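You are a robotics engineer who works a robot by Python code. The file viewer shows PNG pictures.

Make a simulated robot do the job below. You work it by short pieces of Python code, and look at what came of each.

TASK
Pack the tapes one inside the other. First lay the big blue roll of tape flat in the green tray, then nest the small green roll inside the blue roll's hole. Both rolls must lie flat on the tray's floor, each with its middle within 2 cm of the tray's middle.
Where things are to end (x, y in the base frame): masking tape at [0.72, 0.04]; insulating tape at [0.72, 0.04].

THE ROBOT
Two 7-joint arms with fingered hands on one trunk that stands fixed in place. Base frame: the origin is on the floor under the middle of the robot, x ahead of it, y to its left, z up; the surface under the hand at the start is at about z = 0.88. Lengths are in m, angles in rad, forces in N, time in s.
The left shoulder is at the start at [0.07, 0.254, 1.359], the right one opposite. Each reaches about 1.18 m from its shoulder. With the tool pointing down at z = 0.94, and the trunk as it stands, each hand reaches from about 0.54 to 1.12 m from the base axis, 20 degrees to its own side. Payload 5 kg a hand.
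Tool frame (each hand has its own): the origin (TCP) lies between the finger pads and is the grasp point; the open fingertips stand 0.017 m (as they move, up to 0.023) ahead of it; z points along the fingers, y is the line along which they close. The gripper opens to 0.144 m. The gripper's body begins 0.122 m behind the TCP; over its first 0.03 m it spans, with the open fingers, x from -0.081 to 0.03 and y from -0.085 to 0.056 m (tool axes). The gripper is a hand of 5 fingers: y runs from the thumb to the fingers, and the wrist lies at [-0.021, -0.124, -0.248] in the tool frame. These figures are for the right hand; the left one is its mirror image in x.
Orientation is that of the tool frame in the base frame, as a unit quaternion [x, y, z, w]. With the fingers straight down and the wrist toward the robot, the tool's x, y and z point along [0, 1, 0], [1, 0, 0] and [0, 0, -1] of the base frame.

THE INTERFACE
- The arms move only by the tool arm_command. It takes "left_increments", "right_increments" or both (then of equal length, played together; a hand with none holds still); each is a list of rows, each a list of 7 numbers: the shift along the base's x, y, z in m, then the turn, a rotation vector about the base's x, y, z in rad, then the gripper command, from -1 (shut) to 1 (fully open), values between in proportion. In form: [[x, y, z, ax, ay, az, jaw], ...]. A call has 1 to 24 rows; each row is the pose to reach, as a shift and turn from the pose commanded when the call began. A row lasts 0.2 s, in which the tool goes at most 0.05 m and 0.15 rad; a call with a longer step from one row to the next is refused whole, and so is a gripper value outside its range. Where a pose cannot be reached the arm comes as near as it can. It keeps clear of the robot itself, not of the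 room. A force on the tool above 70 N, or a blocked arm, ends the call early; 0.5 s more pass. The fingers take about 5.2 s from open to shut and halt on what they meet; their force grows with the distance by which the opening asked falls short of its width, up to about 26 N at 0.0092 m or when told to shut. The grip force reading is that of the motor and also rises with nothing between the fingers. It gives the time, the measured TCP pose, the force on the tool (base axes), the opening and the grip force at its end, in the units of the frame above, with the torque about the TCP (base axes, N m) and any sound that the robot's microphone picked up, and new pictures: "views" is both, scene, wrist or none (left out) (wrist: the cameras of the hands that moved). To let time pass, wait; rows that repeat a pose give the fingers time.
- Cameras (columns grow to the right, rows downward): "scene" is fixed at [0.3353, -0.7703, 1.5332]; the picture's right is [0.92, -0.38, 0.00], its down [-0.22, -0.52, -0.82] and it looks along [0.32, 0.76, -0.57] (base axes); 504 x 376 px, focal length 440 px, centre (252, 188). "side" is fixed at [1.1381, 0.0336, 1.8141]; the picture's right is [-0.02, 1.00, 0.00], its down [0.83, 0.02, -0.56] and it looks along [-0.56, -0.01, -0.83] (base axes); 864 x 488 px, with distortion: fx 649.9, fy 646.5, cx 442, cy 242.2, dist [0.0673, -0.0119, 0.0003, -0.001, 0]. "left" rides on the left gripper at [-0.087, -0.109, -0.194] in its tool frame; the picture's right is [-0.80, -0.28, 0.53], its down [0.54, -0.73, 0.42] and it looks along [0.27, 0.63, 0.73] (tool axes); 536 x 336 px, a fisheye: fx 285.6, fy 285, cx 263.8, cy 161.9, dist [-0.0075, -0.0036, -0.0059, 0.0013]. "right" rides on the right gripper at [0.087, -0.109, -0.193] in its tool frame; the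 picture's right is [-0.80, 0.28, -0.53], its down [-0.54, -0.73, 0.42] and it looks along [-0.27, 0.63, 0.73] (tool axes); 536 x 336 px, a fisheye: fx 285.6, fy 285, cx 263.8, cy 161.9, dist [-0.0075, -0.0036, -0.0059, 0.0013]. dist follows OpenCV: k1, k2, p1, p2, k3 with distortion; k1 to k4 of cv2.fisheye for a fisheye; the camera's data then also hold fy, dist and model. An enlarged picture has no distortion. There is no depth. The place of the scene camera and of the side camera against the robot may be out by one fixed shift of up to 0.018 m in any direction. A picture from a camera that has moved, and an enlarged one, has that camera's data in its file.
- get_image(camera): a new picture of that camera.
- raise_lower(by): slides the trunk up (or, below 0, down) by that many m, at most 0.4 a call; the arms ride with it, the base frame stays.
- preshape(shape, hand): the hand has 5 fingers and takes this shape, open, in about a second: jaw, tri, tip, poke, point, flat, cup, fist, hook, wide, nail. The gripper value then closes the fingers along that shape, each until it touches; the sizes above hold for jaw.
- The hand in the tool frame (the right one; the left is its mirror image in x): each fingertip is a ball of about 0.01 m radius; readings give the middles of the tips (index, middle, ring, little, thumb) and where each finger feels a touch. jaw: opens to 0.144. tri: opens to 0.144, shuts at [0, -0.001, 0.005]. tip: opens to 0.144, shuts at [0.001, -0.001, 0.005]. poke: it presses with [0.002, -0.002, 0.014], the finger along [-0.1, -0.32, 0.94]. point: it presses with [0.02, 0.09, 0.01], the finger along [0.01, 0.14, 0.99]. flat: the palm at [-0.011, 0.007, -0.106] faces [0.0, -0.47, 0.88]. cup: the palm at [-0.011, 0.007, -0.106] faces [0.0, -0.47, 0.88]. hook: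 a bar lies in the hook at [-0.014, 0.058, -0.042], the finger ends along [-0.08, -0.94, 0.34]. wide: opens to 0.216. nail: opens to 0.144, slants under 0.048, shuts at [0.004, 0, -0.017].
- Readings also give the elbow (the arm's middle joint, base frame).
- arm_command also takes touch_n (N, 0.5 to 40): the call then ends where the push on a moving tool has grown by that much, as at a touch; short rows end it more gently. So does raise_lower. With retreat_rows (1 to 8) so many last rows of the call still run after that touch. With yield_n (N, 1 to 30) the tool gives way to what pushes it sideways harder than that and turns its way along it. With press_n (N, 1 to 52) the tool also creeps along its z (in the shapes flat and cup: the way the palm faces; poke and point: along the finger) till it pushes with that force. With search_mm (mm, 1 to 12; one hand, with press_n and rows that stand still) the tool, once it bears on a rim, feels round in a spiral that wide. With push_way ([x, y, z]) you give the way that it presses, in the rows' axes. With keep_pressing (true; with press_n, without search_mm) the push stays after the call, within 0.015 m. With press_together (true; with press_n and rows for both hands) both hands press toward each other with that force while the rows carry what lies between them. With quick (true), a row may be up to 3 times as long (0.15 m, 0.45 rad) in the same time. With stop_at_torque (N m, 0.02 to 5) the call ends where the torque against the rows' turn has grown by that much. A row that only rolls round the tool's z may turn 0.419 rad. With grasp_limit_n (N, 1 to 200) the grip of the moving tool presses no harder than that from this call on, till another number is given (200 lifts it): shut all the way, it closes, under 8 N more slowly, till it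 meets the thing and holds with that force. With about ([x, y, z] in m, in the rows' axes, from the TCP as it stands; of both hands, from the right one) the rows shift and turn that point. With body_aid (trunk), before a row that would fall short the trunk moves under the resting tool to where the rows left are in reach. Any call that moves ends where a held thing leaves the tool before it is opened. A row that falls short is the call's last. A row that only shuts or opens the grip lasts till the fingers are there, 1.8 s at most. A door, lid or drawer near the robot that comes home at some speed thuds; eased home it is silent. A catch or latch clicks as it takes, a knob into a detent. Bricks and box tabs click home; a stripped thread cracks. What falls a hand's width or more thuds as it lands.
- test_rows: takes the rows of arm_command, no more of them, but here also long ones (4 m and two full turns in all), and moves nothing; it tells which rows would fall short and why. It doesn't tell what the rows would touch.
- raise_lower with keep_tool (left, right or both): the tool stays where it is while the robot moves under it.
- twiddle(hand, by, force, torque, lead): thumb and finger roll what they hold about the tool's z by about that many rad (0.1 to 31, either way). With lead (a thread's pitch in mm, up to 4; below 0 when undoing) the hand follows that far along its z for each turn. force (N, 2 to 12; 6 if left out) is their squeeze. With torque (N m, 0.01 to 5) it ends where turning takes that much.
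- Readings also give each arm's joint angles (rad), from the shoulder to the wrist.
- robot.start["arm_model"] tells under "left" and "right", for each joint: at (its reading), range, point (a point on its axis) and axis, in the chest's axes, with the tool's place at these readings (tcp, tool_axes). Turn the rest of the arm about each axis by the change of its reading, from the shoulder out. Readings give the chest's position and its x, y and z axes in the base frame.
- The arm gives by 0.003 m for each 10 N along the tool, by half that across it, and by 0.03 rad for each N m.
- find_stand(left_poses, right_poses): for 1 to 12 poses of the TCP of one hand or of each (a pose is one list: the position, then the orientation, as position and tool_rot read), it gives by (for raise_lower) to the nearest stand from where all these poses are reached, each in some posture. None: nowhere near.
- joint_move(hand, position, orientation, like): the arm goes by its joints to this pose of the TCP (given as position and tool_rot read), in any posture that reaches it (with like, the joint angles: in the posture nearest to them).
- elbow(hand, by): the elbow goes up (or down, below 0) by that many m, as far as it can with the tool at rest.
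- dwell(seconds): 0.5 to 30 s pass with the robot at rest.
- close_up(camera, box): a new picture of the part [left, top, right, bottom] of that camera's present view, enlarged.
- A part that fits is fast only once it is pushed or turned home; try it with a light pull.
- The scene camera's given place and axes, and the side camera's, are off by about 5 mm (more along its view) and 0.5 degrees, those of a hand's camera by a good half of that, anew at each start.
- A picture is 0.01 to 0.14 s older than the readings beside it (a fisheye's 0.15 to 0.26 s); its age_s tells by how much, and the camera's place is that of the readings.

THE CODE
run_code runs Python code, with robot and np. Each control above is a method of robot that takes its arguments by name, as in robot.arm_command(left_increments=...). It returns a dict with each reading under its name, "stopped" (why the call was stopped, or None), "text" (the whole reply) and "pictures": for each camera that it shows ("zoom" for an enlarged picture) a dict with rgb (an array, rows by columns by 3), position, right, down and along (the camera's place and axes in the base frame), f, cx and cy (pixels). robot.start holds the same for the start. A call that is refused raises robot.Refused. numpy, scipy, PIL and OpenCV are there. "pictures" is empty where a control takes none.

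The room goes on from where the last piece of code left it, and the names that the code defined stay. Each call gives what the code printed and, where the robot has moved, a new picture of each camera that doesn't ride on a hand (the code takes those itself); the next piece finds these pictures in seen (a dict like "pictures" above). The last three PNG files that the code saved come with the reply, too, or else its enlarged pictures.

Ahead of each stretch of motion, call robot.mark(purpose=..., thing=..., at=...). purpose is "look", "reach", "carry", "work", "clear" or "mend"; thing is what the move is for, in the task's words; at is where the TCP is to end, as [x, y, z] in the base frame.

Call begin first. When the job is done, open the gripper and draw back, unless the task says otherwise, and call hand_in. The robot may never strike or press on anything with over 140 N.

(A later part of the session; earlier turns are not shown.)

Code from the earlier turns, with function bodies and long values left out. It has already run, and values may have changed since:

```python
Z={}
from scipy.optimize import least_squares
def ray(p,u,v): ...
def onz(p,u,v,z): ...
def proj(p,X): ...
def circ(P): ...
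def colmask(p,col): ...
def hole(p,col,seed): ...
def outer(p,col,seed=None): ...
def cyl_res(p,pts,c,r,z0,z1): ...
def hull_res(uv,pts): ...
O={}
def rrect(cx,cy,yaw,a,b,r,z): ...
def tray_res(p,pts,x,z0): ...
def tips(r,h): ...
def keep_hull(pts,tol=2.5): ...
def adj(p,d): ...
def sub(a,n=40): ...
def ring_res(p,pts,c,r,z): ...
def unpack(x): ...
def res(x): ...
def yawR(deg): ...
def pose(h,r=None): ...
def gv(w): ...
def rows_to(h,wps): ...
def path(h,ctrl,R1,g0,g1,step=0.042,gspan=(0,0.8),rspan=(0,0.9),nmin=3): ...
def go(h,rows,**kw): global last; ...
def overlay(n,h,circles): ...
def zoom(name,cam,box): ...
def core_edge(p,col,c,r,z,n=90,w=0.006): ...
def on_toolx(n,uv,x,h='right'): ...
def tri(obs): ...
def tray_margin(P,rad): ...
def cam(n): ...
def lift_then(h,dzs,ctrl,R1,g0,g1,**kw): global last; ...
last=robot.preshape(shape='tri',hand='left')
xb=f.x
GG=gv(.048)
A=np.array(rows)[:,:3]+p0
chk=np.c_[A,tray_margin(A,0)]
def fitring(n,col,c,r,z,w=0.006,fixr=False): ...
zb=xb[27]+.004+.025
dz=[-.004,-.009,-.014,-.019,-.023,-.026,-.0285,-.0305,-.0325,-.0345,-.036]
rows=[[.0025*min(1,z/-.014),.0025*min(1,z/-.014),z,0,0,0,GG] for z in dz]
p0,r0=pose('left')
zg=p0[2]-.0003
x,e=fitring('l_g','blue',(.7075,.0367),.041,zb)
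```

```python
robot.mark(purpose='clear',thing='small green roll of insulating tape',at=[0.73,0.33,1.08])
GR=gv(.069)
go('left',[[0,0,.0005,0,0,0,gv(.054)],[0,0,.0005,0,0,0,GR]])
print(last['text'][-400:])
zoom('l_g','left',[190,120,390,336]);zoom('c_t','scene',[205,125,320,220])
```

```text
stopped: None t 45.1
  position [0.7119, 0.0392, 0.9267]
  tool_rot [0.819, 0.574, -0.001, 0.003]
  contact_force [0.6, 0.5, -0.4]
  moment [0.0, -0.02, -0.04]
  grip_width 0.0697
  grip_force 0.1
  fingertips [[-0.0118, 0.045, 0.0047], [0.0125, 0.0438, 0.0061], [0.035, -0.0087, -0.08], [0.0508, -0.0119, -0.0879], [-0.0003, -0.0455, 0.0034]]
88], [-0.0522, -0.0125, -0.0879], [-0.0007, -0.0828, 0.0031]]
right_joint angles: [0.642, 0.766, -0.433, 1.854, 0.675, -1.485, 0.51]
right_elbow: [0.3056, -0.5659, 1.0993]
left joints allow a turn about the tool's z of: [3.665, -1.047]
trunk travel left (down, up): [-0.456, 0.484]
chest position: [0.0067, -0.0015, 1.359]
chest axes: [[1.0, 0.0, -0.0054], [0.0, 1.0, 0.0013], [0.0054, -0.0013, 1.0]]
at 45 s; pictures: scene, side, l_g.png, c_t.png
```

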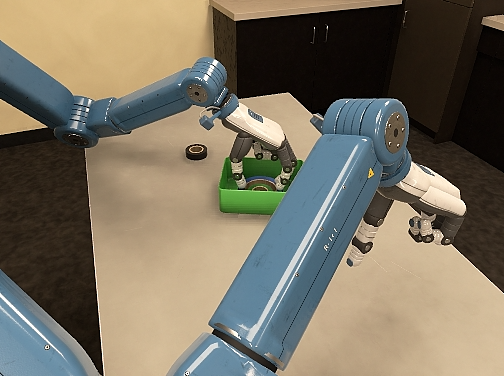

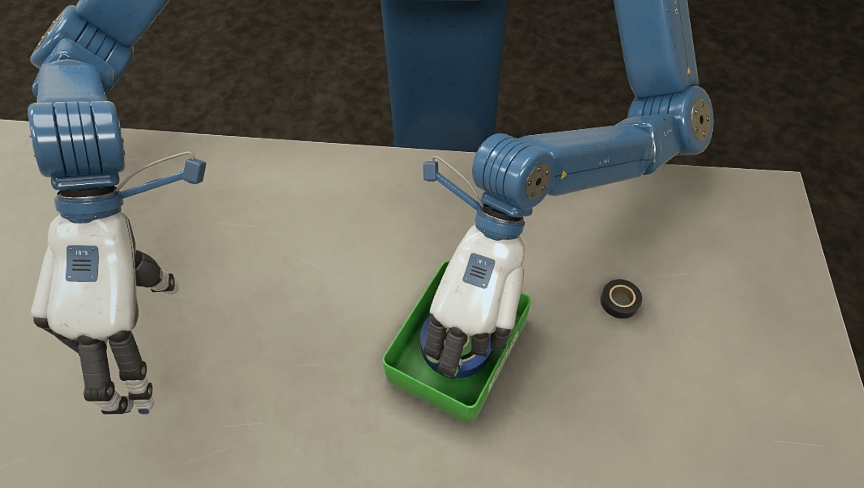

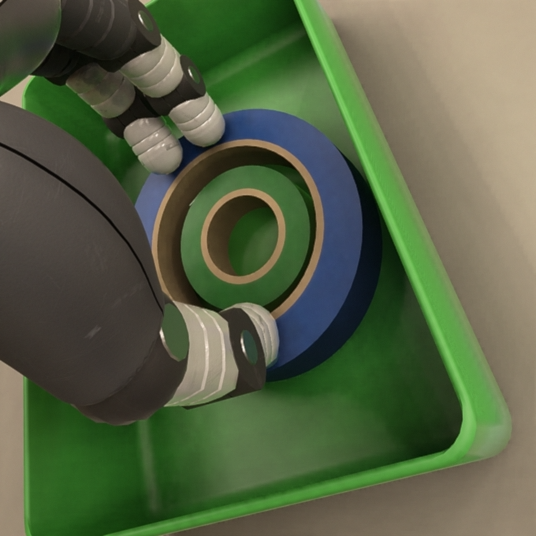

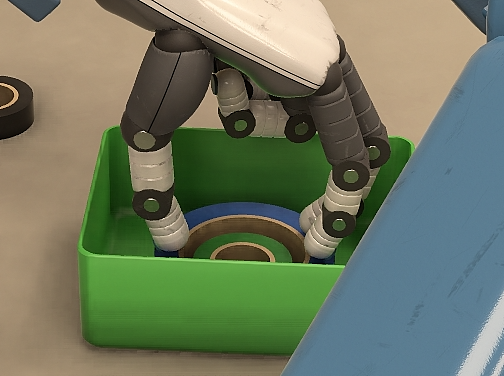

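```python
rows=lift_then('left',[.005,.014,.028],[[.712,.039,1.07],[.72,.15,1.08],[.73,.33,1.08]],yawR(0),GR,1,gspan=(.05,.4),rspan=(.2,.9),step=.036)
go('left',rows)
zoom('s_t','side',[360,245,560,435]);zoom('c_t','scene',[205,140,320,225]);zoom('s_f','side',[410,295,505,385])
zf=xb[27]+.004
for n in ['s_f','c_t']:
    for col,r,h,w in [('blue',.041,.025,.006),('green',.0203,.019,.004)]:
        x,e=fitring(n,col,(.708,.037),r,zf+h,w=w); print(n,col,x,len(e),'from tray middle',np.linalg.norm(x[:2]-xb[34:36]).round(4),'from [0.72,0.04]',np.linalg.norm(x[:2]-[.72,.04]).round(4))
o=keep_hull(outer(Z['s_t'],'green',(400,130)))
print('tray outline shift px',np.abs(hull_res(O['s_tray'],o)).mean())
```

```text
stopped: None t 49.5
  position [0.7255, 0.3311, 1.0802]
  tool_rot [0.707, 0.707, 0.001, -0.003]
  contact_force [0.7, 0.0, 0.3]
  moment [0.02, 0.01, 0.04]
  grip_width 0.1357
  grip_force 0.1
  fingertips [[-0.0116, 0.0795, 0.005], [0.0119, 0.0818, 0.0065], [0.0345, -0.0092, -0.0794], [0.0508, -0.0119, -0.0879], [0.0003, -0.0825, 0.0027]]
s_f blue [0.7073 0.0375 0.041 ] 90 from tray middle 0.006 from [0.72,0.04] 0.0129
s_f green [0.7057 0.0365 0.0204] 90 from tray middle 0.0079 from [0.72,0.04] 0.0147
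c_t blue [0.7069 0.0362 0.0411] 52 from tray middle 0.0069 from [0.72,0.04] 0.0136
c_t green [0.7053 0.0352 0.0205] 45 from tray middle 0.0087 from [0.72,0.04] 0.0154
tray outline shift px 0.46499042520274164
at 50 s; pictures: scene, side, s_t.png, c_t.png, s_f.png
```

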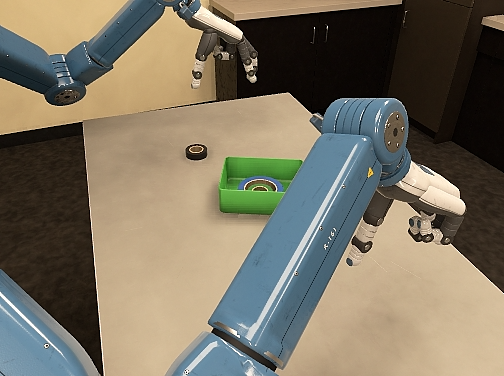

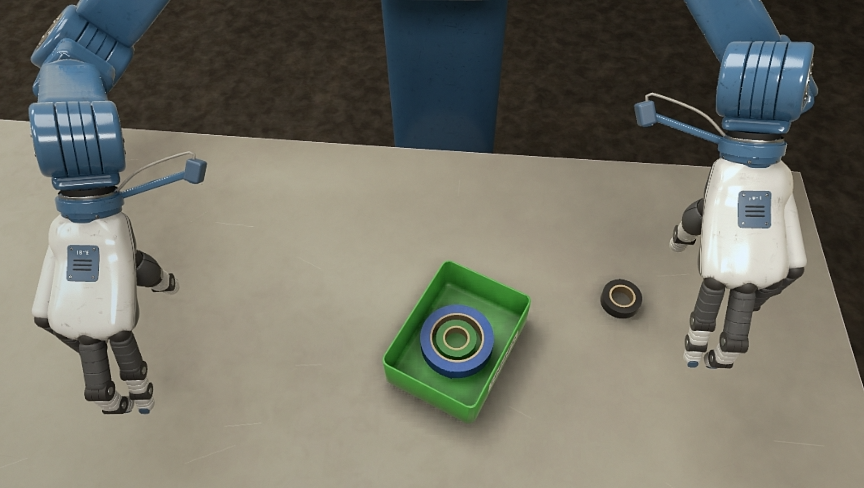

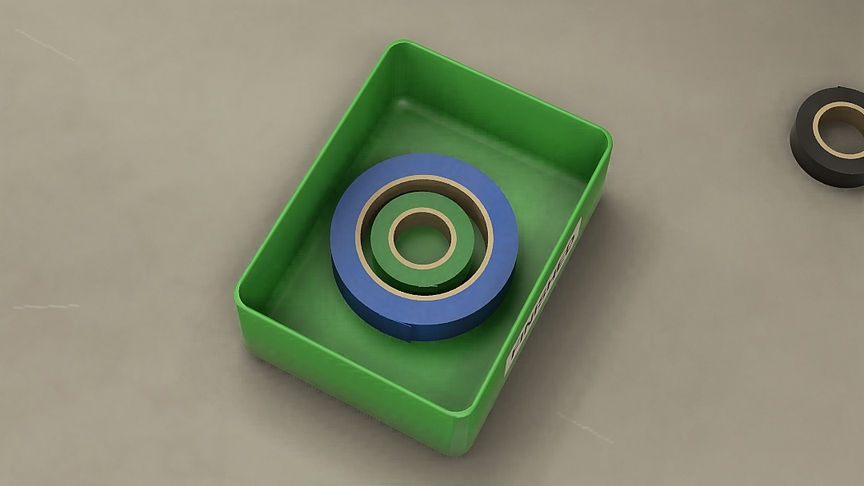

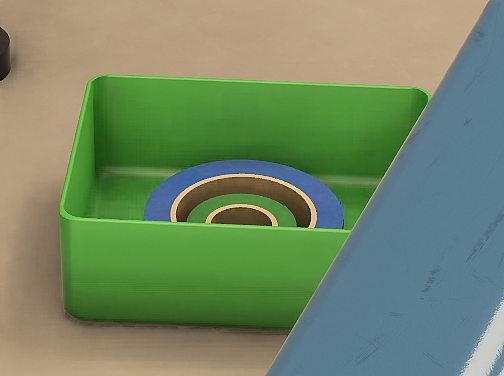

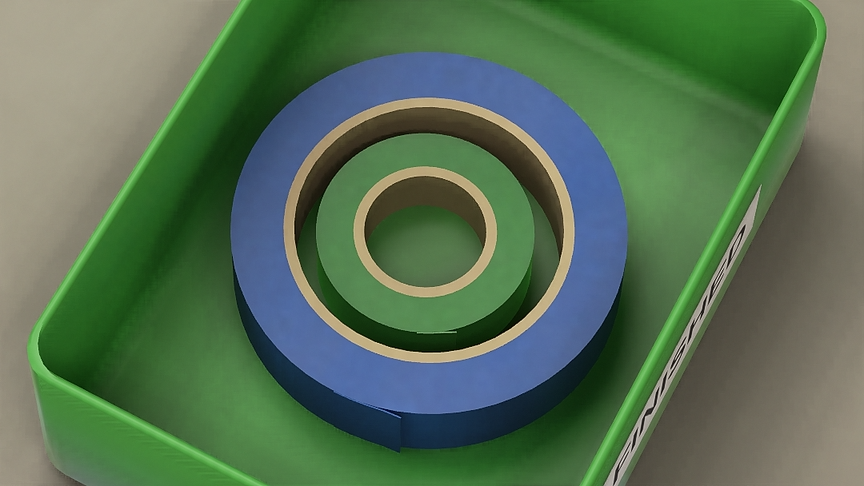

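Request:
hand_in()

```text
Handed in.
```

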